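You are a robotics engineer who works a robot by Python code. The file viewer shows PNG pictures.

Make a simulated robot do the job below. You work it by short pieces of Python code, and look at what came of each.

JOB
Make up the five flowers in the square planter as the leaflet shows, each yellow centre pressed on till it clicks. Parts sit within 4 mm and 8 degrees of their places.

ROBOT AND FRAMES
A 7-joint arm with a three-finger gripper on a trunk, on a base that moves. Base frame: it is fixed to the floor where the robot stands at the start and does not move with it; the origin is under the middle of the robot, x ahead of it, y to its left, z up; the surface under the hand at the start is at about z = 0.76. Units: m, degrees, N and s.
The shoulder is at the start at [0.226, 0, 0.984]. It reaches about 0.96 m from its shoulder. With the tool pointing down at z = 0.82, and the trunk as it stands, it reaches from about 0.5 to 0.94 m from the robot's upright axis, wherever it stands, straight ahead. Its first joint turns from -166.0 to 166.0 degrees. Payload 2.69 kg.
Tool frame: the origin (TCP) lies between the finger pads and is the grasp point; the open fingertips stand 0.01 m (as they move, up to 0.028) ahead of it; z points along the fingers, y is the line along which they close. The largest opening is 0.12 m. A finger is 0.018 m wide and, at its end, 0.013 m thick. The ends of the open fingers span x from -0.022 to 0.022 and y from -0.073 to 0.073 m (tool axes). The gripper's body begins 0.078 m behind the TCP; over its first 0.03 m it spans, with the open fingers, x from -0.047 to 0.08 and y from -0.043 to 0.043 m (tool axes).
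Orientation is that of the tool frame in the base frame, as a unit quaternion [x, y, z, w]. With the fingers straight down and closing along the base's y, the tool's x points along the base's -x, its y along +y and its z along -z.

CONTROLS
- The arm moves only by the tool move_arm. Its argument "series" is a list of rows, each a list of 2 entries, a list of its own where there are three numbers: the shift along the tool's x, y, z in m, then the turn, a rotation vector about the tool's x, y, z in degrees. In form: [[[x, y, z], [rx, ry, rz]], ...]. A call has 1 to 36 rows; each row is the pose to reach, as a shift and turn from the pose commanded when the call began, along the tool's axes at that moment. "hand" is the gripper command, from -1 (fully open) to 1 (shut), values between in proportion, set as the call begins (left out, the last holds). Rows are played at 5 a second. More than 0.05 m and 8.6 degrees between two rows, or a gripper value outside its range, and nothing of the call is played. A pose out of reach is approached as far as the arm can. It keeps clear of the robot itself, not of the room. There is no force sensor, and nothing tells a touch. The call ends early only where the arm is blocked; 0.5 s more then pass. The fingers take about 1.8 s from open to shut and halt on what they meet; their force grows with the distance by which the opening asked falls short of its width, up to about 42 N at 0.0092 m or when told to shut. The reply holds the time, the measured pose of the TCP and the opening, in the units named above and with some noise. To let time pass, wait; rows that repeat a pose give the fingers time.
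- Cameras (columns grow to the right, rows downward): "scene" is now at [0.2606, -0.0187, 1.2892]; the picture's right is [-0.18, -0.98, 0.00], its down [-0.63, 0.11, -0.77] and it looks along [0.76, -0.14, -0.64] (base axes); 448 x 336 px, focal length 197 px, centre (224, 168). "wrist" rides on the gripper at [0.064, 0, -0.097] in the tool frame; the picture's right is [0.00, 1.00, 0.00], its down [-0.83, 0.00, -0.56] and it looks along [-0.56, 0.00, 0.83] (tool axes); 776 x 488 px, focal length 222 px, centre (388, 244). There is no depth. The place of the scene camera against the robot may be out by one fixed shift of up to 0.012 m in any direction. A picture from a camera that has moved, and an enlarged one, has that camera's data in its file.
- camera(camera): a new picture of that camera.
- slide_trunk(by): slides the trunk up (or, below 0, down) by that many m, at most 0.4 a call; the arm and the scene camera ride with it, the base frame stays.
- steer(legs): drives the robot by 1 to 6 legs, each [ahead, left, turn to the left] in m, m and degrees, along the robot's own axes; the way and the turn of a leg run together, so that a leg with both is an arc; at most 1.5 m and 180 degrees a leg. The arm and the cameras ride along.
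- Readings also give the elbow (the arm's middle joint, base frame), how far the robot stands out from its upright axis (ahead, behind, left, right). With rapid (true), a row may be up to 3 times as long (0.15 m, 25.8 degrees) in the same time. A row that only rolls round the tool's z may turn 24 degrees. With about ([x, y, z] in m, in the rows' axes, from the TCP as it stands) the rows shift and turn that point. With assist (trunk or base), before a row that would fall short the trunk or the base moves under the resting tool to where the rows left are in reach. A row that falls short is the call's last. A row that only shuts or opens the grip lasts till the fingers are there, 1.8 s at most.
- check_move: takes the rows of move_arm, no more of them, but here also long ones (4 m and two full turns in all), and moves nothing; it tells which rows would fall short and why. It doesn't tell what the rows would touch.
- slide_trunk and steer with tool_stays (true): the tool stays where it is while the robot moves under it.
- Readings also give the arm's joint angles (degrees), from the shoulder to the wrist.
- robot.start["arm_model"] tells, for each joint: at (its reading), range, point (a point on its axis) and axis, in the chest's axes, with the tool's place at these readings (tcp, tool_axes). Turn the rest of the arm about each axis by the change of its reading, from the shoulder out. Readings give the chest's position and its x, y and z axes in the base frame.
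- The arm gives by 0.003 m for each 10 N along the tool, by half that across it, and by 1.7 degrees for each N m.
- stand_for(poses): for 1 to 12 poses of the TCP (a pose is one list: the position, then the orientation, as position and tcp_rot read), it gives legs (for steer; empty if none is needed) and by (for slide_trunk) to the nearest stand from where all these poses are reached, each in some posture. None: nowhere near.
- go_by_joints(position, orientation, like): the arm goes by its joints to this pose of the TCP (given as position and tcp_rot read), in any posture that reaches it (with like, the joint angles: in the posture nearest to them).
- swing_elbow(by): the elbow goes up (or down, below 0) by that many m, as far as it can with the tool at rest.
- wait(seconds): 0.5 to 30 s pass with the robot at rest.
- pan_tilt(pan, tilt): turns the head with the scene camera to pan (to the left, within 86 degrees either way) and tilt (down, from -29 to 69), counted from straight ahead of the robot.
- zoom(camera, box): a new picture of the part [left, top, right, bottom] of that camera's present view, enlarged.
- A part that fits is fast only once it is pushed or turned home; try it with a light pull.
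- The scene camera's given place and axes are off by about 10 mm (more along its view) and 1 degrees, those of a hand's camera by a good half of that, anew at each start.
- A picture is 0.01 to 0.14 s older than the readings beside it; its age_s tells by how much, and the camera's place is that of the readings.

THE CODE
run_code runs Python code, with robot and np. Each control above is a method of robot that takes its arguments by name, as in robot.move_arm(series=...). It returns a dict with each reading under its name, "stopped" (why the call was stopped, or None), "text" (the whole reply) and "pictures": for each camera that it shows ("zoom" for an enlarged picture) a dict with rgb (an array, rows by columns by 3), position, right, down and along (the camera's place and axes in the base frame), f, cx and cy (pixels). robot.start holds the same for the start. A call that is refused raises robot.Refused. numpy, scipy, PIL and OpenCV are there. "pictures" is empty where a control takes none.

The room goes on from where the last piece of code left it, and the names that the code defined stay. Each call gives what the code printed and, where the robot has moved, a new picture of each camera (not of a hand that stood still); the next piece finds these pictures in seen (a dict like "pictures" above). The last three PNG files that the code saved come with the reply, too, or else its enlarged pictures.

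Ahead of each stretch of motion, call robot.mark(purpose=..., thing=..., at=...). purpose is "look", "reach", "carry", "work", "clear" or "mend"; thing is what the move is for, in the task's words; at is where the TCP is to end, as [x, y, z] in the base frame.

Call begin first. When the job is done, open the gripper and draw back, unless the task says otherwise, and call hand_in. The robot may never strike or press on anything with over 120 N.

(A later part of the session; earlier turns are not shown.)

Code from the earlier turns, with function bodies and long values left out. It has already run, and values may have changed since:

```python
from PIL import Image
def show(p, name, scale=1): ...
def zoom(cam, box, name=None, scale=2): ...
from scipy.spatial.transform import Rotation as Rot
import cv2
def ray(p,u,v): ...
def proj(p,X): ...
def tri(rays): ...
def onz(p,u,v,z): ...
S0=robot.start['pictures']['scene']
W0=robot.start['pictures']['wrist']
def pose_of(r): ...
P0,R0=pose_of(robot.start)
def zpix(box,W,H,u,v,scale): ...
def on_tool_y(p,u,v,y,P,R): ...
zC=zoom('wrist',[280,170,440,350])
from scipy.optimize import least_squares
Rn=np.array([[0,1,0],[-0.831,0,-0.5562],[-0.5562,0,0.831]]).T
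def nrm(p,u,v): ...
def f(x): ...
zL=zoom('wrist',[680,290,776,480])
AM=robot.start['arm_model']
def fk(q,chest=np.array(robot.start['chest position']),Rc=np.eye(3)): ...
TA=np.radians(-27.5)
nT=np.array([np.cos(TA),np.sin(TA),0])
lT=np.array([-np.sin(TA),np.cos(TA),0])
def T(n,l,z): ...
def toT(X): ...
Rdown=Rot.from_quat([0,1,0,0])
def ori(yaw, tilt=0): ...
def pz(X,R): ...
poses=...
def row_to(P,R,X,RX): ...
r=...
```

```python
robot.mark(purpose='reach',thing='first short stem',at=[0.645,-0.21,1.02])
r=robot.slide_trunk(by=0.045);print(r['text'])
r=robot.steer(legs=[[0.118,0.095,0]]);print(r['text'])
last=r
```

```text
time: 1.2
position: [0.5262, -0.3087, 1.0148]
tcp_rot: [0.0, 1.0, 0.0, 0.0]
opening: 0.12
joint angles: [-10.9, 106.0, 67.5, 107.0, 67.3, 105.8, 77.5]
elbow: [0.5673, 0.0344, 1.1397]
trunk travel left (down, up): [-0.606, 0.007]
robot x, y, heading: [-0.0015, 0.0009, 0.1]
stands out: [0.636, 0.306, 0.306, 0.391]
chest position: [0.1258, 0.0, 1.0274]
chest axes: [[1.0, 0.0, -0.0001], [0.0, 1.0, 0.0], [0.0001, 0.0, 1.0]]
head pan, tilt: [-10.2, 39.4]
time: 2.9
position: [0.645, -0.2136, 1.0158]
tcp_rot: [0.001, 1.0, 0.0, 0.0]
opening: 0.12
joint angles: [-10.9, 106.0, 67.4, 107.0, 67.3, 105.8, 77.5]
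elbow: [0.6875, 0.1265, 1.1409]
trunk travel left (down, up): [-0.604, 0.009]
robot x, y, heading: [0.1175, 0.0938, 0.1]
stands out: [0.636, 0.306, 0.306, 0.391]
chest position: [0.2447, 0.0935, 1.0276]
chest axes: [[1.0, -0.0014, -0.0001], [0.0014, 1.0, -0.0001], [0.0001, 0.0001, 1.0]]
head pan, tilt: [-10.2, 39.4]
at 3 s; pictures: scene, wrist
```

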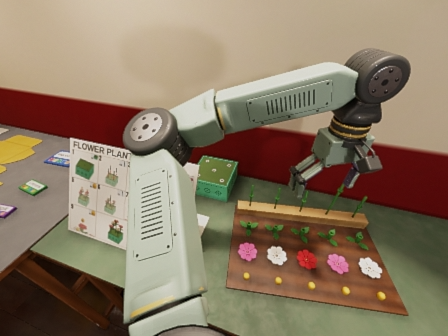

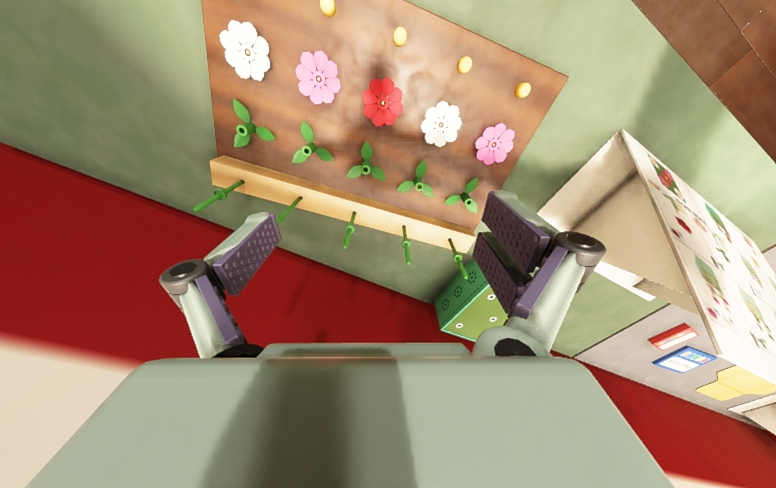

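```python
import time, pickle, os
views={}
def mosaic(cam='wrist',k=4,rows=None,cols=None):
    W,H=(776,488) if cam=='wrist' else (448,336)
    base=robot.camera(camera=cam)['pictures'][cam]
    big=cv2.resize(base['rgb'].astype(np.uint8),(W*k,H*k),interpolation=cv2.INTER_CUBIC)
    for i in (rows if rows is not None else range(k)):
        for j in (cols if cols is not None else range(k)):
            z=robot.zoom(camera=cam,box=[j*W/k,i*H/k,(j+1)*W/k,(i+1)*H/k])['pictures']['zoom']
            big[i*H:(i+1)*H,j*W:(j+1)*W]=z['rgb']
            chk=(z['f'],z['cx']+j*W,z['cy']+i*H)
    p=dict(base);p['rgb']=big;p['f']=base['f']*k;p['cx']=base['cx']*k;p['cy']=base['cy']*k;p['chk']=chk
    return p
t=time.time()
views['w1']=mosaic('wrist',4,rows=[0,1,2]);print(time.time()-t,views['w1']['chk'],{a:b for a,b in views['w1'].items() if a!='rgb'})
views['s1']=mosaic('scene',4,rows=[0,1,2,3],cols=[1,2,3]);print(time.time()-t)
views['w1']['tcp']=pose_of(last)
def crop(p,box,name,scale=1):
    x0,y0,x1,y1=[int(v) for v in box]
    im=Image.fromarray(p['rgb'][y0:y1,x0:x1].astype(np.uint8))
    if scale!=1: im=im.resize((int(im.width*scale),int(im.height*scale)),Image.LANCZOS)
    im.save(name)
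crop(views['w1'],[700,0,2300,1000],'a.png')
crop(views['w1'],[1300,750,2200,1400],'b.png',1.5)
zP=zoom('scene',[185,150,260,206],'c.png',2)
```

```text
16.84182119369507 (888.5, 1552.0, 976.0) {'position': array([ 0.5805, -0.2145,  1.1122]), 'right': array([-3.9e-03,  1.0e+00, -6.0e-04]), 'down': array([0.8311, 0.0036, 0.5562]), 'along': array([ 0.5562,  0.0016, -0.8311]), 'f': 888.4, 'cx': 1552.0, 'cy': 976.0, 'age_s': 0.044, 'chk': (888.5, 1552.0, 976.0)}
26.89150834083557
at 3 s; pictures: a.png, b.png, c.png
```

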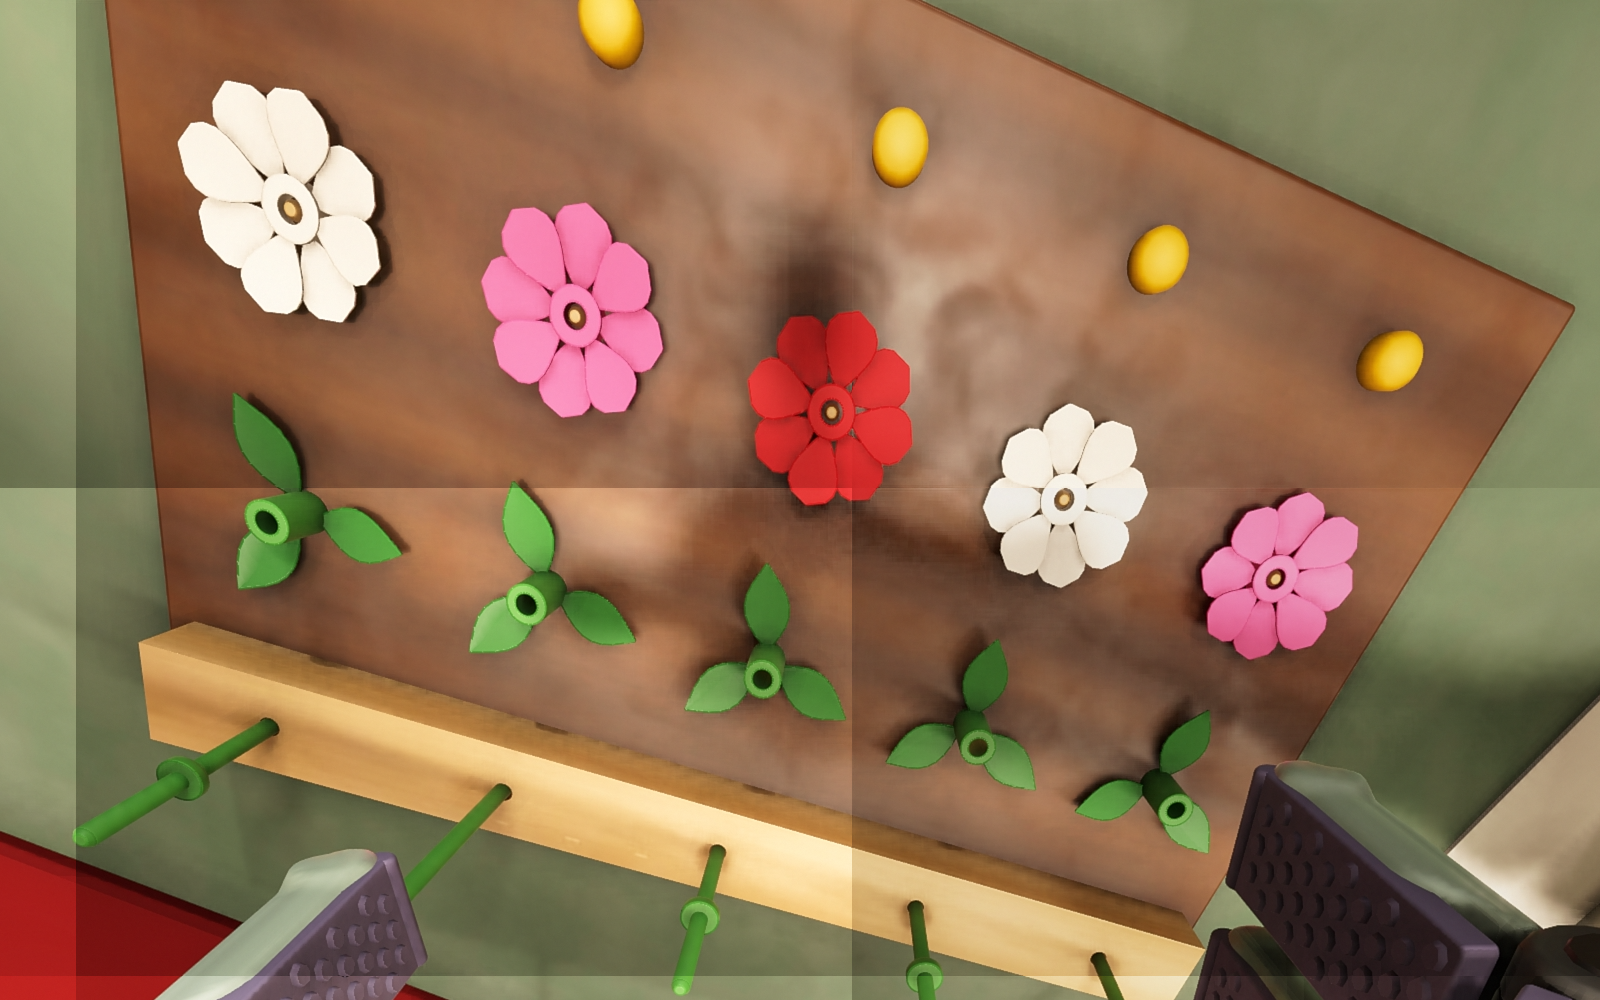

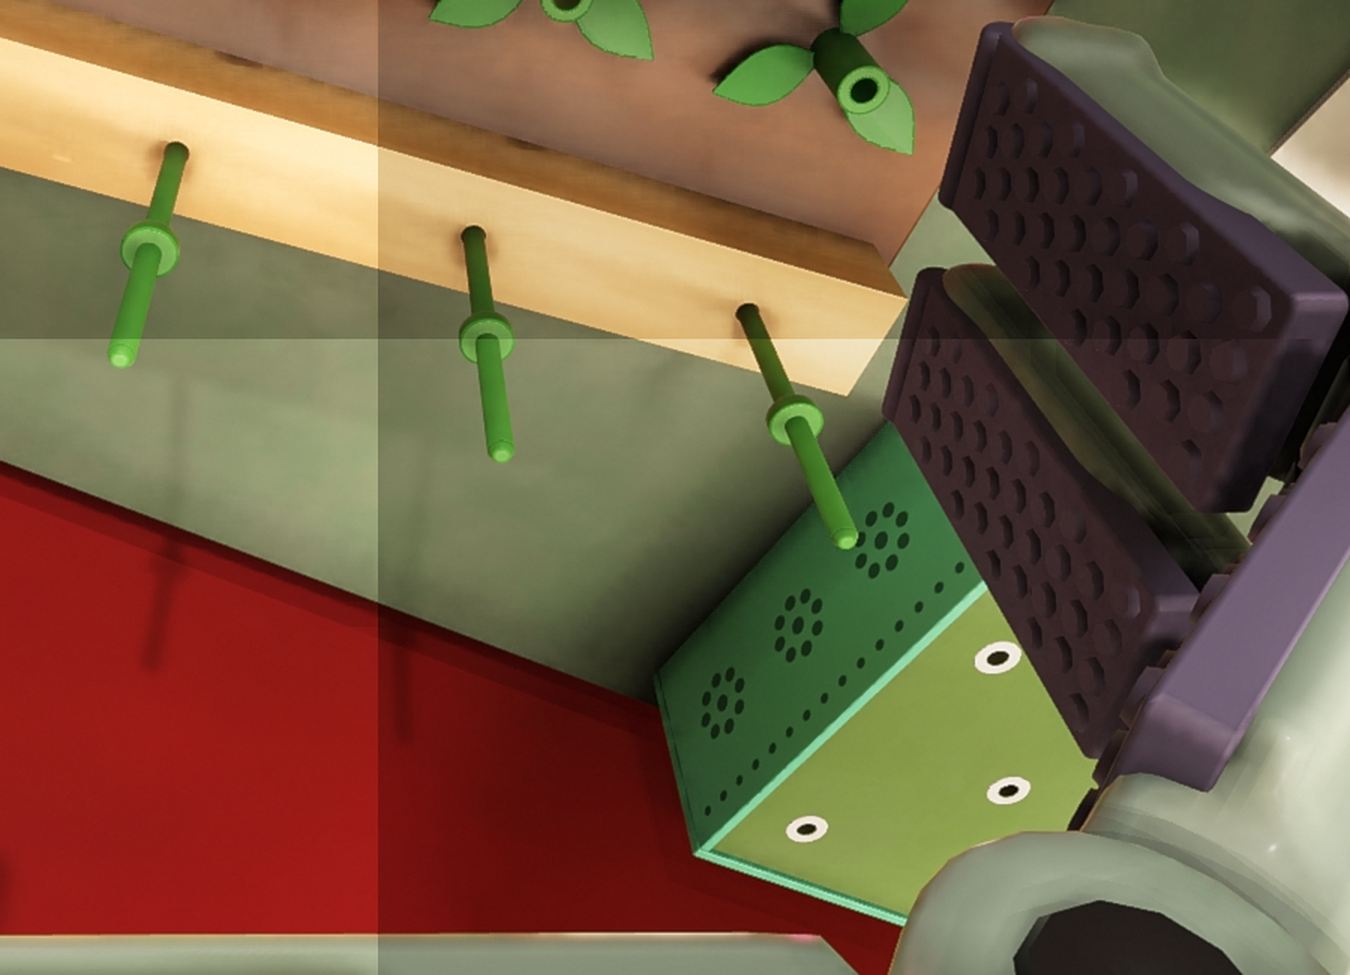

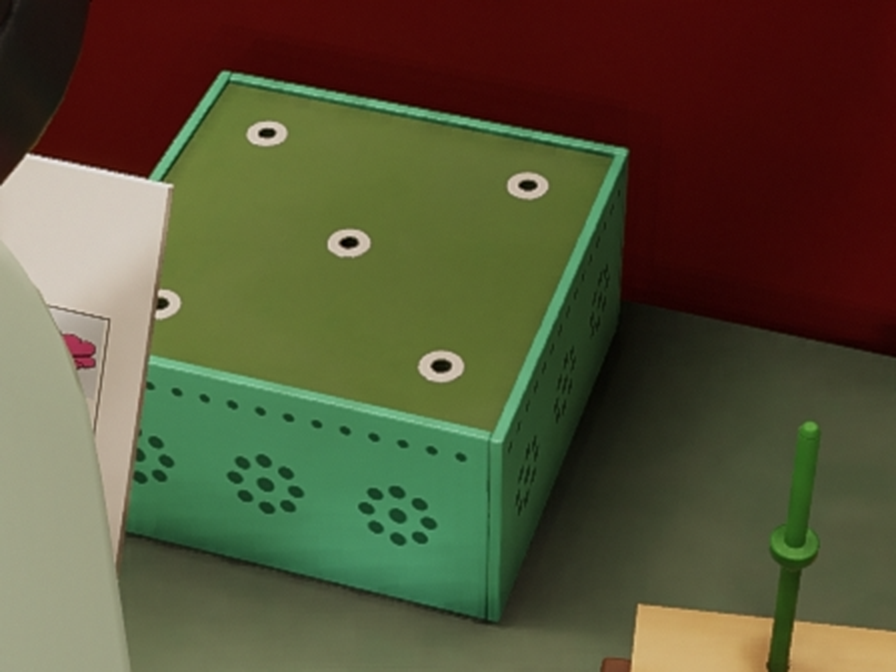

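```python
print(last['tcp_rot'],last['position'])
from scipy import ndimage as ndi
def blob(p,u,v,kind,rad):
    """sub-pixel centre of a dark/bright/yellow blob round (u,v); pixel centres at +0.5"""
    im=p['rgb'].astype(float);x0=max(0,int(u-rad));y0=max(0,int(v-rad))
    w=im[y0:int(v+rad)+1,x0:int(u+rad)+1]
    if kind=='dark': g=-w[...,1]
    elif kind=='bright': g=w[...,1]
    elif kind=='white': g=w[...,2]
    elif kind=='yellow': g=(w[...,1]-w[...,2])/(w.sum(-1)+1)*255
    g=ndi.gaussian_filter(g,0.7)
    cu,cv_=int(u)-x0,int(v)-y0
    yy,xx=np.mgrid[:g.shape[0],:g.shape[1]]
    rr=np.hypot(xx-cu,yy-cv_)
    if kind=='white':
        hi=np.percentile(g[rr<rad*0.7],95); lo=np.median(g[rr>rad*0.9])
    else:
        hi=np.percentile(g[rr<max(2,rad*0.2)],70); lo=np.percentile(g[rr<rad],15)
    m=ndi.binary_fill_holes(g>(hi+lo)/2) if kind in('white','yellow') else g>(hi+lo)/2
    lab,n=ndi.label(m)
    if n==0: return None
    d=np.where(lab>0,rr,1e9); k=lab.flat[np.argmin(d)]
    mm=lab==k
    edge=mm[0].any() or mm[-1].any() or mm[:,0].any() or mm[:,-1].any()
    return np.array([xx[mm].mean()+x0+0.5,yy[mm].mean()+y0+0.5]),np.sqrt(mm.sum()/np.pi),edge
crop(views['s1'],[720,600,1650,1260],'a.png',1.6)
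```

```text
[0.001, 1.0, 0.0, 0.0] [0.645, -0.2136, 1.0158]
at 3 s; pictures: a.png
```

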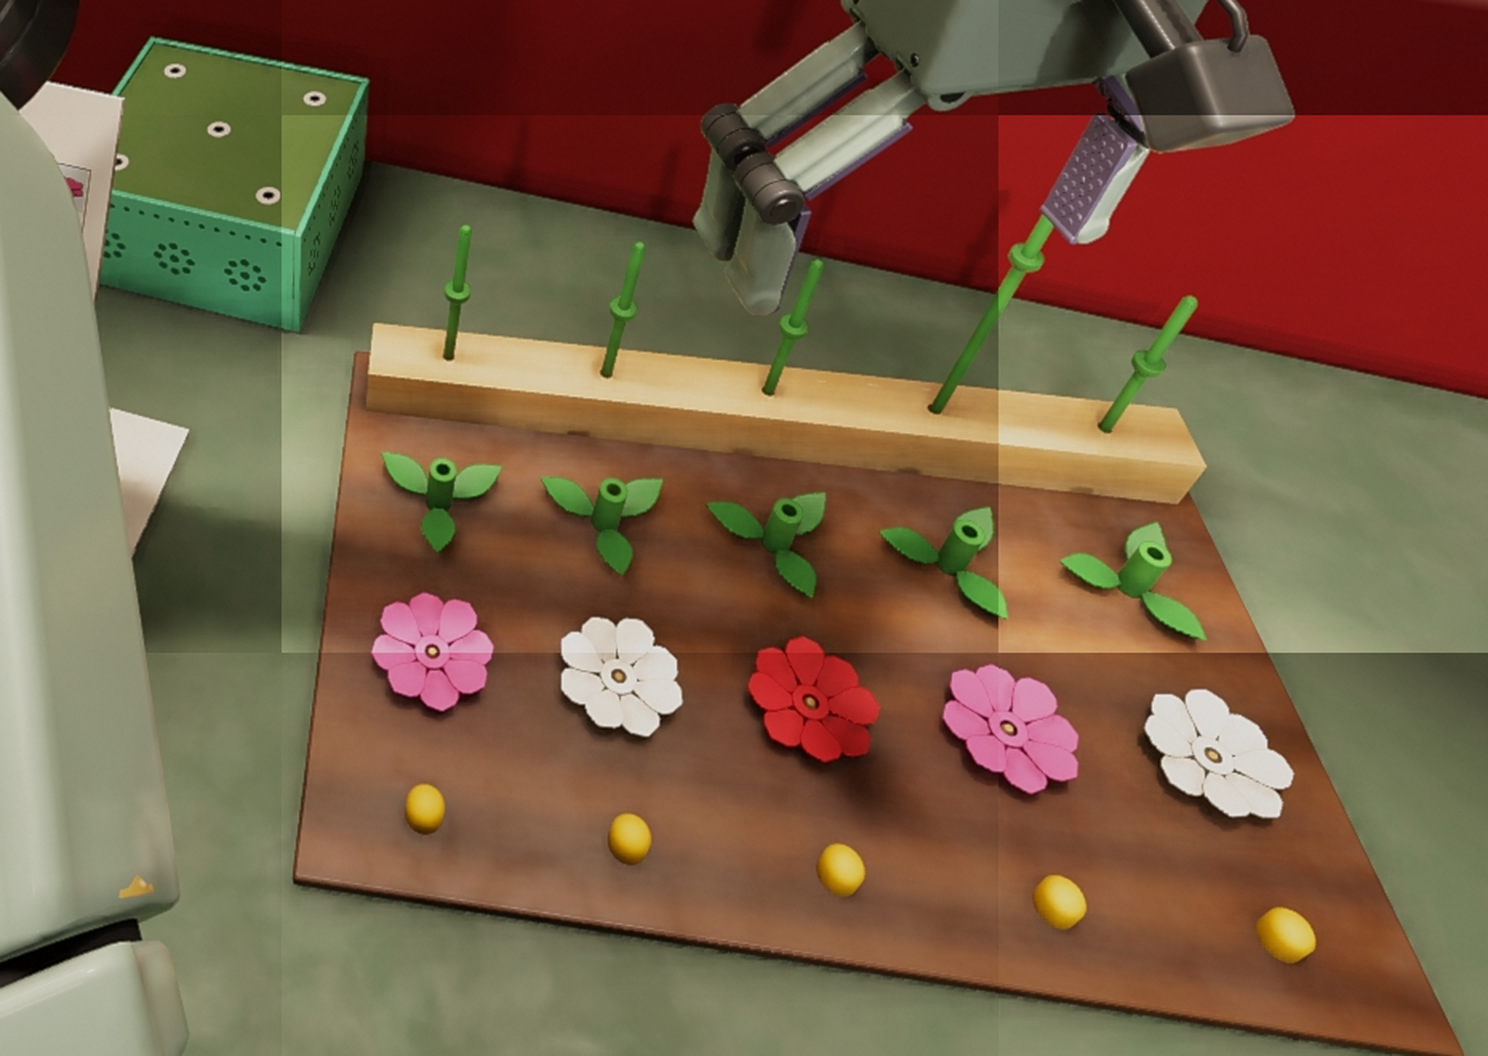

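```python
OBS=[]  # (view, point, normalised xy, sigma in rad)
VP={}   # view -> (camera kind, position, R)
def camR(p):
    M=np.array([p['right'],p['down'],p['along']]).T
    U,_,Vt=np.linalg.svd(M);return U@Vt
def addview(name,p,kind): VP[name]=(kind,np.array(p['position']),camR(p))
def add(view,p,name,u,v,kind=None,rad=12,sig=1.0,quiet=False):
    if kind:
        b=blob(p,u,v,kind,rad)
        if b is None or b[2] or np.hypot(*(b[0]-[u,v]))>max(3,rad*0.5):
            print('  bad blob',view,name,b); return False
        if not quiet: print(view,name,(b[0]-[u,v]).round(1),round(b[1],1))
        u,v=b[0]
    OBS[:]=[o for o in OBS if not(o[0]==view and o[1]==name)]
    OBS.append((view,name,nrm(p,u,v),sig/p['f'])); return True
w1=views['w1'];s1=views['s1']
addview('w1',w1,'w');addview('s1',s1,'s');addview('w0',W0,'w');addview('s0',S0,'s')
for i,uv in enumerate([(1276,579),(1064,499),(831,412),(575,315),(290,208)]): add('w1',w1,f'peg{i+1}',uv[0]+700,uv[1],sig=1)
for i,uv in enumerate([(1390,361),(1158,259),(900,147)]): add('w1',w1,f'cap{i+1}',uv[0]+700,uv[1],'yellow',55,sig=2)
for i,uv in enumerate([(1176,809),(978,747),(762,679),(526,604),(266,521)]): add('w1',w1,f'leaf{i+1}',uv[0]+700,uv[1],sig=1)
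for n,uv in dict(tip5=(84,837),barNR=(139,643),barFR=(150,739)).items(): add('w1',w1,n,uv[0]+700,uv[1],sig=1.5)
for n,uv in dict(tip3=(120,359),tip2=(501,454),tip1=(846,541),barNL=(906,298),barFL=(849,396)).items(): add('w1',w1,n,uv[0]/1.5+1300,uv[1]/1.5+750,sig=1)
for n,uv in dict(hFR=(998,657),hC=(1008,790),hBR=(807,829)).items(): add('w1',w1,n,uv[0]/1.5+1300,uv[1]/1.5+750,'white',22,sig=0.5)
f_=lambda uv:(uv[0]/1.6+720,uv[1]/1.6+600)
for n,uv in dict(hBL=(175,71),hBR=(315,99),hC=(219,129),hFR=(268,195)).items(): add('s1',s1,n,*f_(uv),'white',12,sig=0.5)
for i,uv in enumerate([(432,651),(619,676),(811,702),(1008,728),(1214,755)]): add('s1',s1,f'peg{i+1}',*f_(uv),sig=0.7)
for i,uv in enumerate([(425,808),(629,838),(841,869),(1060,901),(1286,934)]): add('s1',s1,f'cap{i+1}',*f_(uv),'yellow',28,sig=1.5)
for i,uv in enumerate([(442,468),(614,489),(788,510),(969,531),(1154,554)]): add('s1',s1,f'leaf{i+1}',*f_(uv),sig=0.7)
for n,uv in dict(tip1=(465,228),tip2=(639,245),tip3=(817,263),tip5=(1190,299),barFL=(373,323),barNL=(368,375),barFR=(1178,409),barNR=(1206,466)).items(): add('s1',s1,n,*f_(uv),sig=1)
for n,uv in dict(peg4=(718,55),peg3=(941,125),leaf5=(421,226),leaf4=(647,287),leaf3=(854,341),leaf2=(1045,392),tip5=(306,580),tip3=(817,679),tip2=(1038,722),barNR=(285,316),barFR=(279,389)).items(): add('w0',zC,n,uv[0]/1.5,uv[1]/1.5,sig=1)
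for i,uv in enumerate([(577,191),(527,173),(472,153.5),(411.3,131.3),(343.5,107)]): add('w0',W0,f'cap{i+1}',*uv,'yellow',13,sig=0.6)
zP0=zoom('scene',[185,150,260,206])
add('s1',zP0,'hFL',159/2,303/2,sig=1)
PTS={};CAL={'w':np.zeros(6),'s':np.zeros(6)};DV={}
def campose(view,cal=None,dv=None):
    kind,t,R=VP[view]
    c=(cal or CAL)[kind]; d=(dv if dv is not None else DV).get(view,np.zeros(6))
    return t+R@c[:3]+d[:3], Rot.from_rotvec(d[3:]).as_matrix()@R@Rot.from_rotvec(c[3:]).as_matrix()
EXTRA=[]
SIGV={}
def BA(verbose=True):
    names=sorted({o[1] for o in OBS}); cnt={n:sum(o[1]==n for o in OBS) for n in names}
    names=[n for n in names if cnt[n]>=2 or n in PTS]
    vs=[v for v in VP if any(o[0]==v for o in OBS)]
    for n in names:
        if n not in PTS:
            rays=[]
            for o in OBS:
                if o[1]==n:
                    t,R=campose(o[0]);d=R@np.r_[o[2],1];rays.append((t,d/np.linalg.norm(d)))
            PTS[n]=tri(rays)[0]
    ob=[o for o in OBS if o[1] in names]
    vi=np.array([vs.index(o[0]) for o in ob]);pi=np.array([names.index(o[1]) for o in ob])
    xy=np.array([o[2] for o in ob]);sg=np.array([o[3] for o in ob])
    T0=np.array([VP[v][1] for v in vs]);R0_=np.array([VP[v][2] for v in vs]);kw=np.array([VP[v][0]=='w' for v in vs])
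    sv=np.array([SIGV.get(v,[0.0004]*3+[0.0015]*3) for v in vs])
    x0=np.concatenate([CAL['w'],CAL['s']]+[DV.get(v,np.zeros(6)) for v in vs]+[PTS[n] for n in names])
    nv=len(vs)
    def f(x):
        c=np.where(kw[:,None],x[:6],x[6:12]);d=x[12:12+6*nv].reshape(-1,6);X=x[12+6*nv:].reshape(-1,3)
        t=T0+np.einsum('vij,vj->vi',R0_,c[:,:3])+d[:,:3]
        R=Rot.from_rotvec(d[:,3:]).as_matrix()@R0_@Rot.from_rotvec(c[:,3:]).as_matrix()
        q=np.einsum('oji,oj->oi',R[vi],X[pi]-t[vi])
        e=(q[:,:2]/q[:,2:]-xy)/sg[:,None]
        P=dict(zip(names,X))
        ex=[np.atleast_1d(g(P)) for g in EXTRA]
        return np.concatenate([e.ravel(),x[:3]/0.006,x[3:6]/0.012,x[6:9]/0.014,x[9:12]/0.02,(d/sv).ravel()]+ex)
    s=least_squares(f,x0,loss='soft_l1',f_scale=2,x_scale=1e-3)
    x=s.x;CAL['w']=x[:6];CAL['s']=x[6:12]
    for i,v in enumerate(vs): DV[v]=x[12+6*i:18+6*i]
    cov=np.linalg.inv(s.jac.T@s.jac);sd=np.sqrt(np.diag(cov))
    for i,n in enumerate(names): PTS[n]=x[12+6*nv+3*i:][:3]
    e=s.fun[:2*len(ob)].reshape(-1,2)
    print('rms',np.sqrt((e**2).mean()).round(2),'outliers',[(o[0],o[1],ee.round(1)) for o,ee in zip(ob,e) if np.abs(ee).max()>3])
    print('wrist',(x[:3]*1e3).round(1),np.degrees(x[3:6]).round(2),'sd',(sd[:3]*1e3).round(1),np.degrees(sd[3:6]).round(2))
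    print('scene',(x[6:9]*1e3).round(1),np.degrees(x[9:12]).round(2))
    if verbose:
        for v in vs: print(' ',v,(DV[v][:3]*1e3).round(1),np.degrees(DV[v][3:]).round(2))
        for i,n in enumerate(names): print(n,PTS[n].round(4),(sd[12+6*nv+3*i:][:3]*1e3).round(1))
def same_z(ns,s=0.0002): return lambda P: (np.array([P[n][2] for n in ns if n in P])-np.mean([P[n][2] for n in ns if n in P]))/s
EXTRA[:]=[same_z([f'peg{i}' for i in range(1,6)]),same_z([f'leaf{i}' for i in range(1,6)]),same_z(['barNL','barNR','barFL','barFR']),same_z(['hFR','hC','hBR','hBL','hFL'])]
PTS['hBL']=onz(s1,*f_((175,71)),0.84);PTS['hFL']=onz(zP0,159/2,303/2,0.84)
BA()
```

```text
w1 cap1 [0.4 0.2] 32.4
w1 cap2 [0.5 1. ] 32.8
w1 cap3 [ 0.1 -0. ] 34.4
w1 hFR [0.  0.5] 12.8
w1 hC [0.6 0.4] 11.3
w1 hBR [0.1 0. ] 10.9
s1 hBL [-0.  -0.1] 5.5
s1 hBR [-0.2 -0.2] 5.6
s1 hC [-0.   0.3] 5.9
s1 hFR [0.2 0.4] 6.4
s1 cap1 [-0.   0.3] 14.3
s1 cap2 [0.6 0.3] 15.1
s1 cap3 [0.3 0.4] 16.4
s1 cap4 [0.1 0.3] 17.7
s1 cap5 [0.4 0.5] 18.8
w0 cap1 [-0.8 -0. ] 7.0
w0 cap2 [-1.  -0.5] 7.8
w0 cap3 [-0.5 -0.3] 7.3
w0 cap4 [-0.3 -0.1] 8.7
w0 cap5 [-0.3 -0.2] 9.5
rms 0.35 outliers []
wrist [1.9 3.  0.1] [-0.2   0.03  0.29] sd [5.7 5.9 5.6] [0.31 0.26 0.27]
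scene [13.9 15.3 -3.6] [ 0.44 -0.13 -0.43]
  w1 [ 0.1  0.  -0.2] [ 0.03  0.01 -0.02]
  s1 [-0. -0. -0.] [-0. -0.  0.]
  w0 [-0.1 -0.   0.2] [-0.03 -0.01  0.02]
barFL [ 0.8233 -0.0689  0.7886] [6.5 6.2 6.2]
barFR [ 0.6947 -0.473   0.7886] [6.3 6.3 6.2]
barNL [ 0.7882 -0.0591  0.7886] [6.4 6.2 6.2]
barNR [ 0.6601 -0.4617  0.7886] [6.2 6.2 6.2]
cap1 [ 0.5788 -0.0364  0.7627] [6.2 6.  6.2]
cap2 [ 0.553  -0.1169  0.7621] [6.1 5.9 6.2]
cap3 [ 0.5273 -0.1974  0.7628] [6.1 5.9 6.2]
cap4 [ 0.5016 -0.2779  0.7629] [6.1 5.9 6.4]
cap5 [ 0.476  -0.3589  0.7621] [6.1 6.  6.6]
hBL [1.0199 0.0186 0.8303] [7.3 6.7 6.2]
hBR [ 0.9763 -0.0652  0.8303] [6.9 6.4 6.2]
hC [ 0.9561 -0.0016  0.8303] [6.8 6.5 6.2]
hFL [0.9365 0.062  0.8303] [6.9 6.6 6.2]
hFR [ 0.8923 -0.0217  0.8303] [6.5 6.4 6.2]
leaf1 [ 0.7254 -0.083   0.7851] [6.3 6.1 6.1]
leaf2 [ 0.6998 -0.1638  0.7851] [6.2 6.  6.1]
leaf3 [ 0.6742 -0.2442  0.785 ] [6.1 5.9 6.1]
leaf4 [ 0.6485 -0.3247  0.7851] [6.1 6.  6.1]
leaf5 [ 0.6225 -0.405   0.7851] [6.1 6.  6.1]
peg1 [ 0.6441 -0.057   0.7648] [6.2 6.  6.1]
peg2 [ 0.6183 -0.1377  0.7648] [6.1 5.9 6.1]
peg3 [ 0.5926 -0.2183  0.7648] [6.1 5.9 6.1]
peg4 [ 0.5669 -0.2986  0.7648] [6.1 5.9 6.1]
peg5 [ 0.5412 -0.3793  0.7648] [6.1 6.  6.1]
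tip1 [ 0.7927 -0.1044  0.8861] [6.3 6.1 6.1]
tip2 [ 0.7665 -0.185   0.8866] [6.1 6.  6.1]
tip3 [ 0.7412 -0.2654  0.8863] [6.1 6.  6.1]
tip5 [ 0.6893 -0.4256  0.8865] [6.1 6.  6. ]
at 3 s; pictures: 074_zoom.png
```

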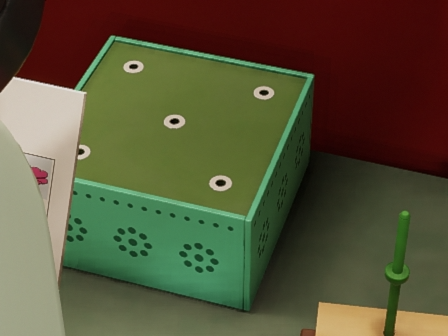

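```python
def cal(p,view):
    q=dict(p); t,R=campose(view); q['position']=t; q['right'],q['down'],q['along']=R.T; return q
def zoom_at(cam,view,X,half=None,name=None,scale=2):
    base=dict(f=222.1,cx=388.,cy=244.) if cam=='wrist' else dict(f=196.6,cx=224.,cy=168.)
    W,H=(776,488) if cam=='wrist' else (448,336)
    u,v=proj(cal(base,view),X); k=half or 6
    w,h=W/k/2,H/k/2
    u=min(max(u,w),W-w);v=min(max(v,h),H-h)
    z=zoom(cam,[u-w,v-h,u+w,v+h],name,scale); return cal(z,view)
def ruler(p,X,name,scale=3,zs=np.arange(0.75,0.96,0.01),box=None,dx=0):
    im=cv2.resize(p['rgb'].astype(np.uint8),None,fx=scale,fy=scale,interpolation=cv2.INTER_CUBIC)
    for z in zs:
        u,v=proj(p,[X[0],X[1],z])*scale
        cv2.circle(im,(int(u),int(v)),2,(255,255,0),-1); cv2.putText(im,'%.3f'%z,(int(u)+25+dx,int(v)+4),0,0.4,(255,255,255),1)
    Image.fromarray(im).save(name)
z=zoom_at('scene','s1',PTS['tip2']-[0,0,0.06]); ruler(z,PTS['tip2'],'a.png'); print(z['f'],np.linalg.norm(PTS['tip2']-z['position']))
z2=zoom_at('scene','s1',PTS['peg2']); ruler(z2,PTS['leaf2'],'b.png',zs=np.arange(0.75,0.79,0.005))
z3=zoom_at('wrist','w1',PTS['tip2']-[0.01,0,0.06],name='c.png')
```

```text
1179.7 0.6430544096206078
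at 3 s; pictures: a.png, b.png, c.png
```

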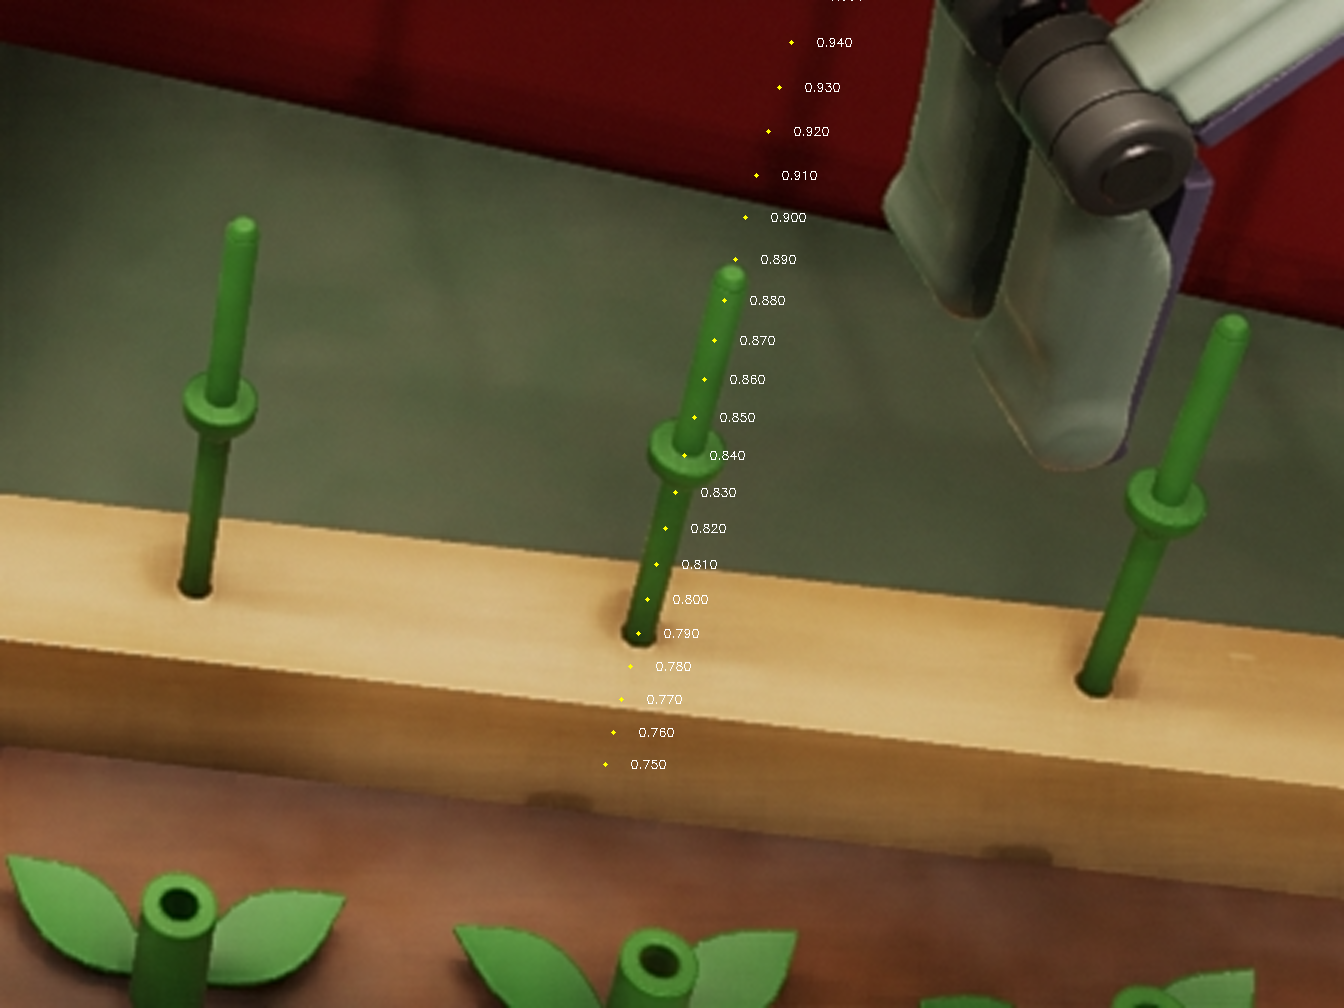

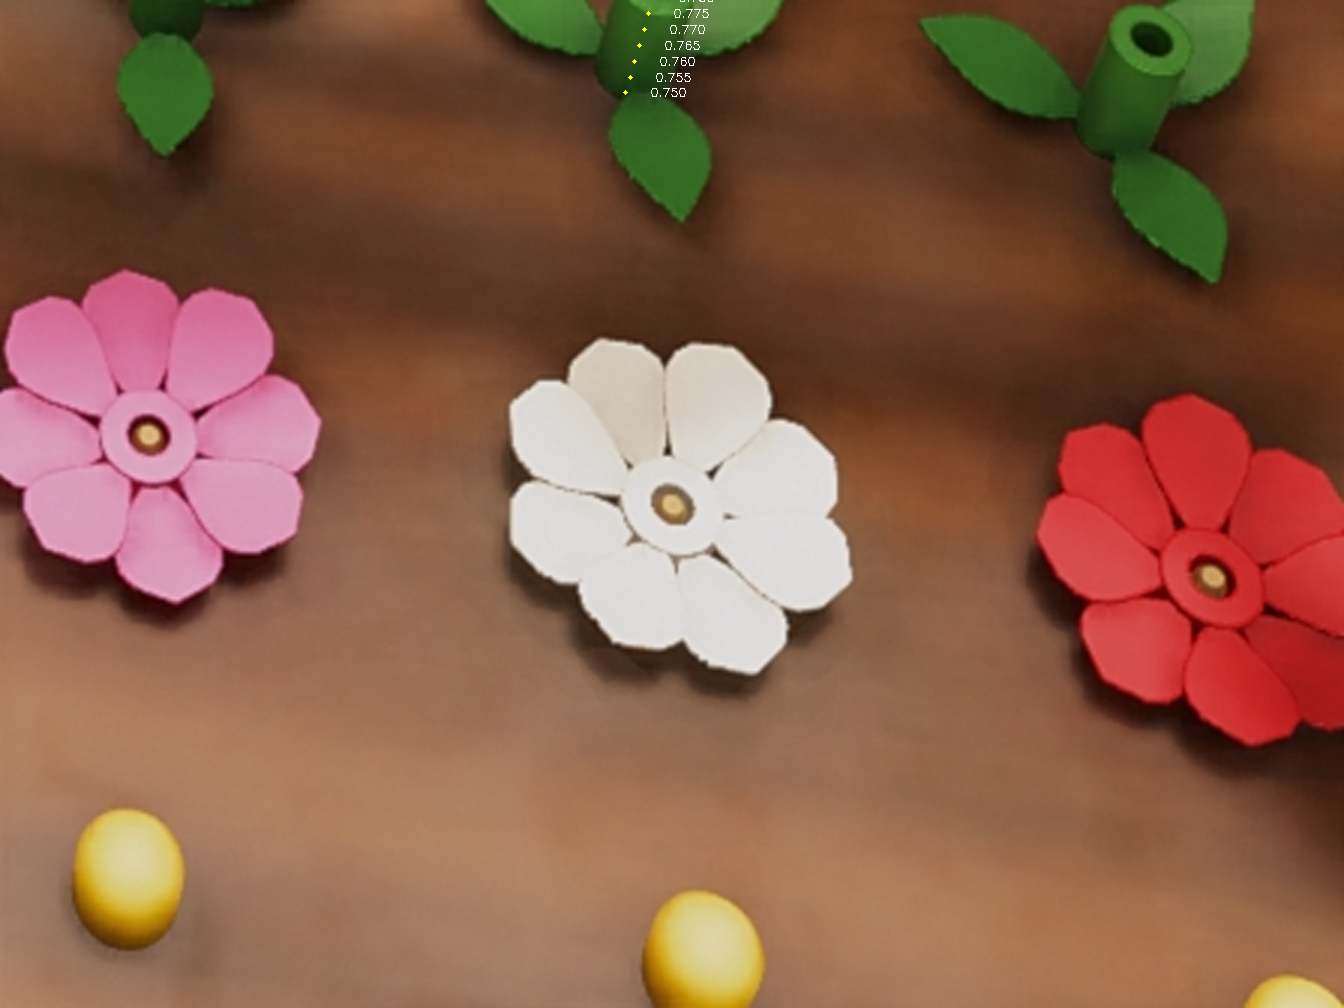

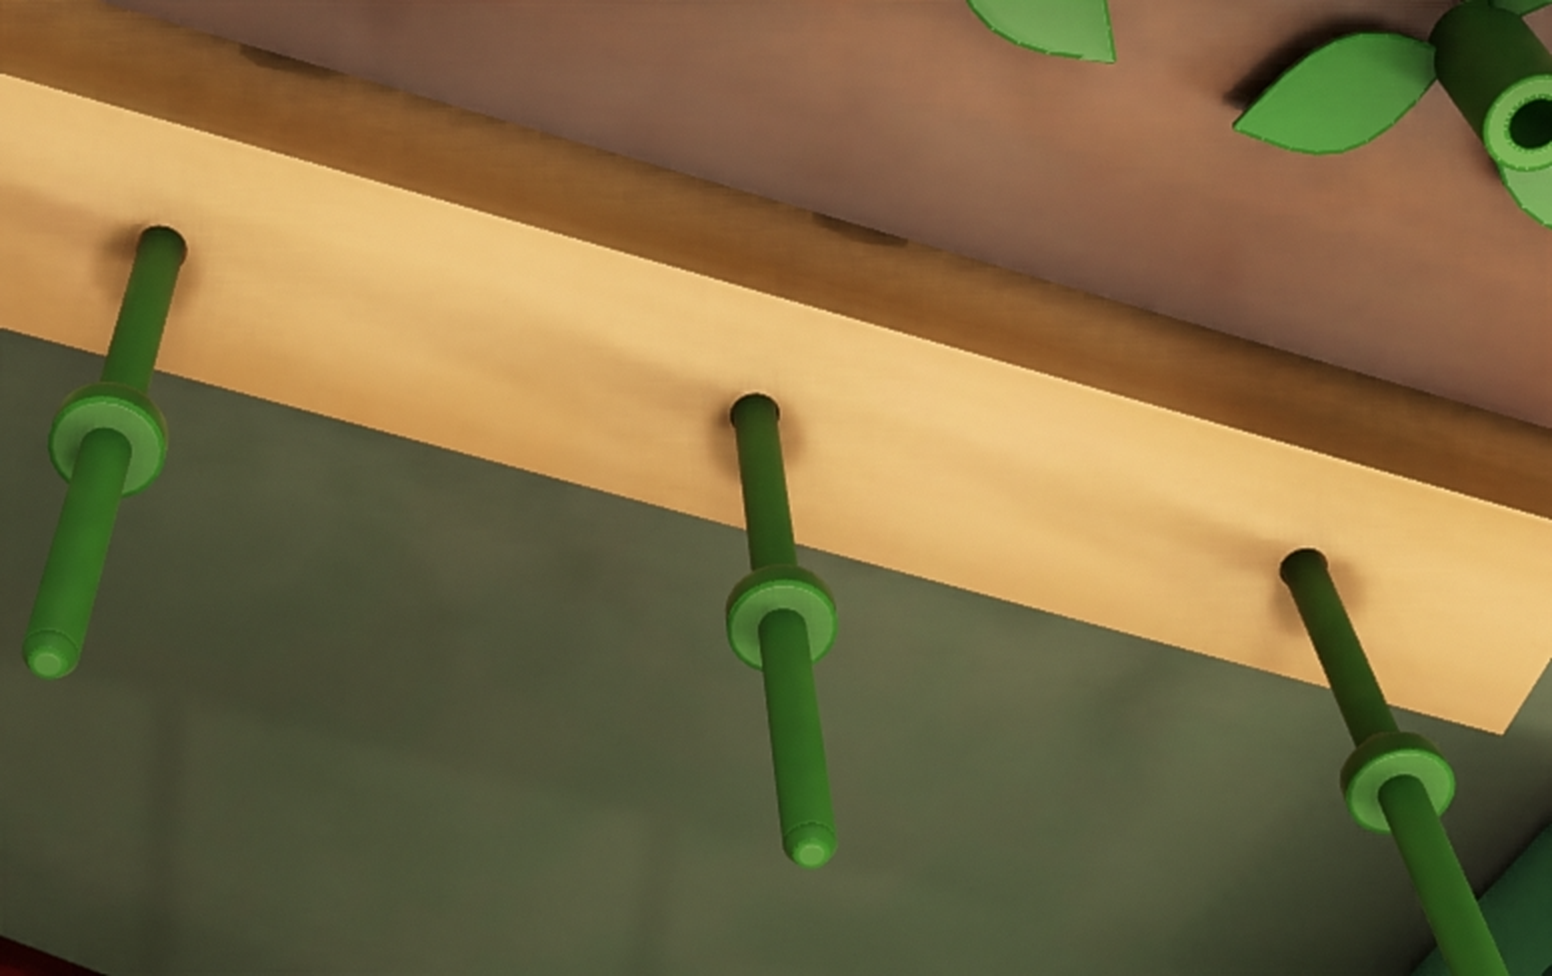

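```python
W1=robot.camera(camera='wrist')['pictures']['wrist'];S1=robot.camera(camera='scene')['pictures']['scene']
def boundary(p,xs,y0,y1):
    pts=[]
    for x in xs:
        c=p['rgb'][y0:y1,x].astype(float); g=c[:,1]/(c[:,0]+1)
        g=ndi.gaussian_filter1d(g,1); d=np.abs(np.gradient(g)); k=np.argmax(d); pts.append((x+0.5,y0+k+0.5))
    return np.array(pts)
def plane(p,pts):
    D=np.array([ray(p,*q)[1] for q in pts]); n=np.linalg.svd(D)[2][-1]; return n,n@p['position']
pw=np.vstack([boundary(W1,range(5,120,10),310,358)]); print(pw[[0,-1]])
ps=np.vstack([boundary(S1,range(5,110,10),85,125),boundary(S1,range(400,446,8),150,185)]); print(ps[[0,-1]])
n1,d1=plane(cal(W1,'w1'),pw);n2,d2=plane(cal(S1,'s1'),ps)
ps0=np.vstack([boundary(S0,range(5,110,10),65,100),boundary(S0,range(400,446,8),125,160)]);n3,d3=plane(cal(S0,'s0'),ps0)
for l in (-0.2,0.0,0.4):
    X=np.linalg.lstsq(np.array([n1,n2,n3,lT]),[d1,d2,d3,l],rcond=None)[0]; print('wall',toT(X).round(3))
X,res=tri([ray(cal(zL,'w0'),1143/1.5,694/1.5),ray(cal(s1,'s1'),*f_((122,98)))]);print('leaflet corner',X,toT(X),res);LC=X
for n in ['hBL','hBR','hFL','hFR','hC']: print(n,toT(PTS[n]).round(4))
print('back edge',toT(onz(cal(s1,'s1'),*f_((500,188)),0.75)),toT(onz(cal(s1,'s1'),*f_((1400,382)),0.75)), 'planter FR bottom',toT(onz(cal(s1,'s1'),*f_((298,331)),0.75)),'top',toT(onz(cal(s1,'s1'),*f_((298,235)),0.834)))
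```

```text
[[  5.5 336.5]
 [115.5 355.5]]
[[  5.5  89.5]
 [440.5 154.5]]
wall [ 0.783 -0.2    1.055]
wall [ 0.83  -0.     1.034]
wall [0.924 0.4   0.992]
leaflet corner [0.76089098 0.05828065 1.0143313 ] [0.64800753 0.40303593 1.0143313 ] [np.float64(6.538309649642682e-05), np.float64(6.538309649662561e-05)]
hBL [0.896  0.4874 0.8303]
hBR [0.8961 0.3929 0.8303]
hFL [0.8021 0.4874 0.8303]
hFR [0.8015 0.3927 0.8303]
hC [0.8488 0.4401 0.8303]
back edge [0.93943472 0.27336942 0.75      ] [ 0.93437201 -0.24930739  0.75      ] planter FR bottom [0.77646566 0.36611211 0.75      ] top [0.77212413 0.36590009 0.834     ]
at 3 s; pictures: none, as the robot has not moved
```

```python
rows=[];rhs=[]
for p,pts in [(cal(W1,'w1'),pw),(cal(S1,'s1'),ps),(cal(S0,'s0'),ps0)]:
    sl=[]
    for q in pts:
        o,d=ray(p,*q);o=toT(o);d=toT(d); sl.append(d[2]/d[0])
    print(o.round(3),np.round(sl,3)); m=np.median(sl); rows.append([-m,1]);rhs.append(o[2]-m*o[0])
print(np.linalg.lstsq(np.array(rows),np.array(rhs),rcond=None))
```

```text
[0.615 0.081 1.114] [-0.377 -0.377 -0.373 -0.377 -0.373 -0.375 -0.375 -0.373 -0.375 -0.375
 -0.383 -0.386]
[0.294 0.226 1.323] [-0.504 -0.5   -0.504 -0.501 -0.505 -0.501 -0.506 -0.502 -0.506 -0.503
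 -0.507 -0.704 -0.515 -0.514 -0.513 -0.513 -0.512]
[0.232 0.087 1.28 ] [-0.4   -0.398 -0.397 -0.402 -0.4   -0.399 -0.397 -0.402 -0.401 -0.399
 -0.404 -0.409 -0.409 -0.409 -0.405 -0.405 -0.409]
(array([0.96602923, 0.98305351]), array([3.58318528e-06]), np.int32(2), array([1.88425307, 0.08944278]))
at 3 s; pictures: none, as the robot has not moved
```

```python
from scipy.spatial.transform import Slerp
LOG=[]
CMD=[np.array(last['position']),Rot.from_quat(last['tcp_rot'])]
def hand_for(w): return float(np.clip(1-2*w/0.12,-1,1))
def rounded(pts,rad):
    pts=[np.array(p,float) for p in pts];out=[pts[0]]
    for a,b,c in zip(pts,pts[1:],pts[2:]):
        la,lc=np.linalg.norm(a-b),np.linalg.norm(c-b)
        r1=min(rad,la*0.5);r2=min(rad,lc*0.5)
        p=b+(a-b)/la*r1;q=b+(c-b)/lc*r2
        for t in np.linspace(0,1,15): out.append((1-t)**2*p+2*t*(1-t)*b+t*t*q)
    out.append(pts[-1]);return np.array(out)
def plan(via,R=None,v=0.04,rad=0.05,turn=(0.0,1.0),v0=None,v1=None,acc=0.014,w=7.5,start=None):
    """flowing path from the commanded pose through via; v: m a row; v0,v1: first and last step"""
    P,Ra=start or CMD; Rb=R if R is not None else Ra
    c=rounded([P]+list(via),rad); s=np.r_[0,np.cumsum(np.linalg.norm(np.diff(c,axis=0),axis=1))];L=s[-1]
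    ang=np.degrees((Ra.inv()*Rb).magnitude())
    ss=np.linspace(0,L,400)
    def fr(x):
        t=np.clip((x/L-turn[0])/(turn[1]-turn[0]),0,1); return 0.5*t+0.5*t*t*(3-2*t)
    v0=v0 or min(v,0.008);v1=v1 or min(v,0.005)
    vv=np.minimum.reduce([np.full(400,v),np.sqrt(v0**2+2*acc*ss),np.sqrt(v1**2+2*acc*0.6*(L-ss)),w/(np.abs(np.gradient(fr(ss),ss))*ang+1e-9)])
    tt=np.r_[0,np.cumsum(np.diff(ss)/(0.5*(vv[1:]+vv[:-1])))];n=max(1,int(np.ceil(tt[-1])))
    sk=np.interp(np.arange(1,n+1)/n*tt[-1],tt,ss)
    sl=Slerp([0,1],Rot.concatenate([Ra,Rb]))
    return [(np.array([np.interp(x,s,c[:,i]) for i in range(3)]),sl(float(fr(x)))) for x in sk]
def rows_of(ps): return [row_to(CMD[0],CMD[1],p,R) for p,R in ps]
def play(ps,hand=None,check=True,quiet=False):
    global last
    rows=rows_of(ps); assert len(rows)<=36,len(rows)
    if check:
        t=robot.check_move(series=rows)['text']
        if 'every row is in reach' not in t: raise RuntimeError(t)
    kw={} if hand is None else dict(hand=hand)
    r=robot.move_arm(series=rows,**kw); last=r
    CMD[0],CMD[1]=ps[-1][0].copy(),ps[-1][1]
    P,R=pose_of(r)
    if not quiet: print(len(rows),'rows t',r['time'],'stopped',r['stopped'],'pos',P,'lag mm',((P-CMD[0])*1e3).round(1),'deg',np.degrees((R*CMD[1].inv()).as_rotvec()).round(2),'open',r['opening'],'elbow',r['elbow'],'q',r['joint angles'],'chest z',r['chest position'][2])
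    return r
def grip(hand,n=1): return play([(CMD[0].copy(),CMD[1])]*n,hand=hand,check=False)
def look(tag,cam='wrist'):
    p=robot.camera(camera=cam)['pictures'][cam]; addview(tag,p,cam[0]); views[tag]=p
    if cam=='wrist': LOG.append((tag,)+pose_of(last)+(np.array(p['position']),camR(p)))
    return p
LOG.append(('w0',)+pose_of(robot.start)+(np.array(W0['position']),camR(W0)));LOG.append(('w1',)+pose_of(last)+(np.array(w1['position']),camR(w1)))
ZC=0.0144
Rg=ori(10,40); G=PTS['tip1']-[0,0,0.020]-Rg.apply([0,0,ZC]); pre=G-Rg.apply([0,0,0.06])
ps=plan([pre],Rg)
robot.mark(purpose='reach',thing='first short stem',at=list(map(float,G)))
r=play(ps,hand=hand_for(0.04)); print(r['pictures'].keys())
look('w2');
```

```text
8 rows t 5.0 stopped None pos [ 0.7455 -0.1147  0.9234] lag mm [-0.1 -2.   0.3] deg [-0.34 -0.06  0.01] open 0.0397 elbow [0.6608, 0.2147, 1.1671] q [-26.5, 112.0, 85.6, 133.1, 106.6, 96.3, 62.7] chest z 1.0274
dict_keys([])
at 5 s; pictures: scene, wrist
```

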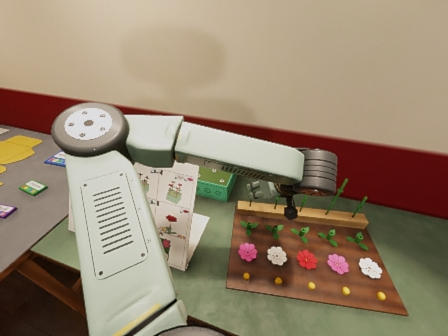

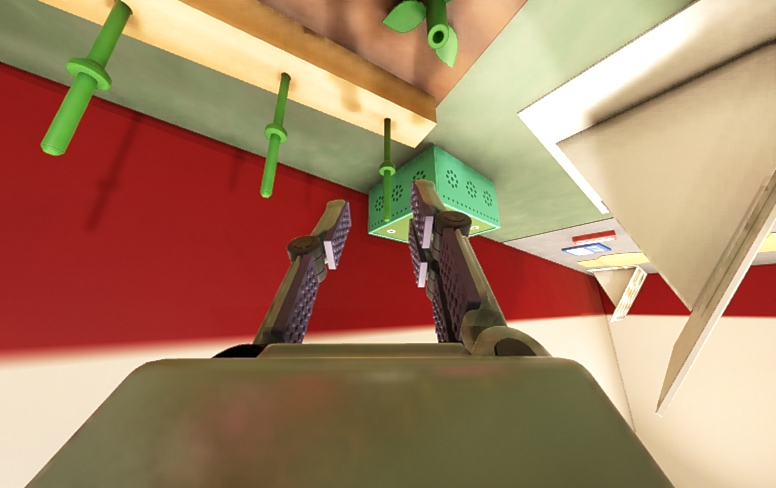

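```python
print(LOG[-1][1],LOG[-1][3])
for tag,P,R,t,Rc in LOG: print(tag,(R.inv().apply(t-P)*1e3).round(1),np.degrees(Rot.from_matrix(Rn.T@R.as_matrix().T@Rc).as_rotvec()).round(2))
views['w2']=mosaic('wrist',4,rows=[0,1,2]); print(views['w2']['position'])
zoom('scene',[132,160,207,216],'a.png',2.5)
zoom('scene',[140,212,215,268],'b.png',2.5)
crop(views['w2'],[900,0,2100,1200],'c.png',1.1)
```

```text
[ 0.7455 -0.1147  0.9234] [ 0.6365 -0.1332  0.955 ]
w0 [ 64.7  -0.7 -96.9] [-0.    0.13 -0.2 ]
w1 [ 64.5  -1.  -96.4] [ 0.    0.16 -0.3 ]
w2 [ 64.4   0.5 -95.3] [ 0.06  0.14 -0.07]
[ 0.6365 -0.1332  0.955 ]
at 5 s; pictures: a.png, b.png, c.png
```

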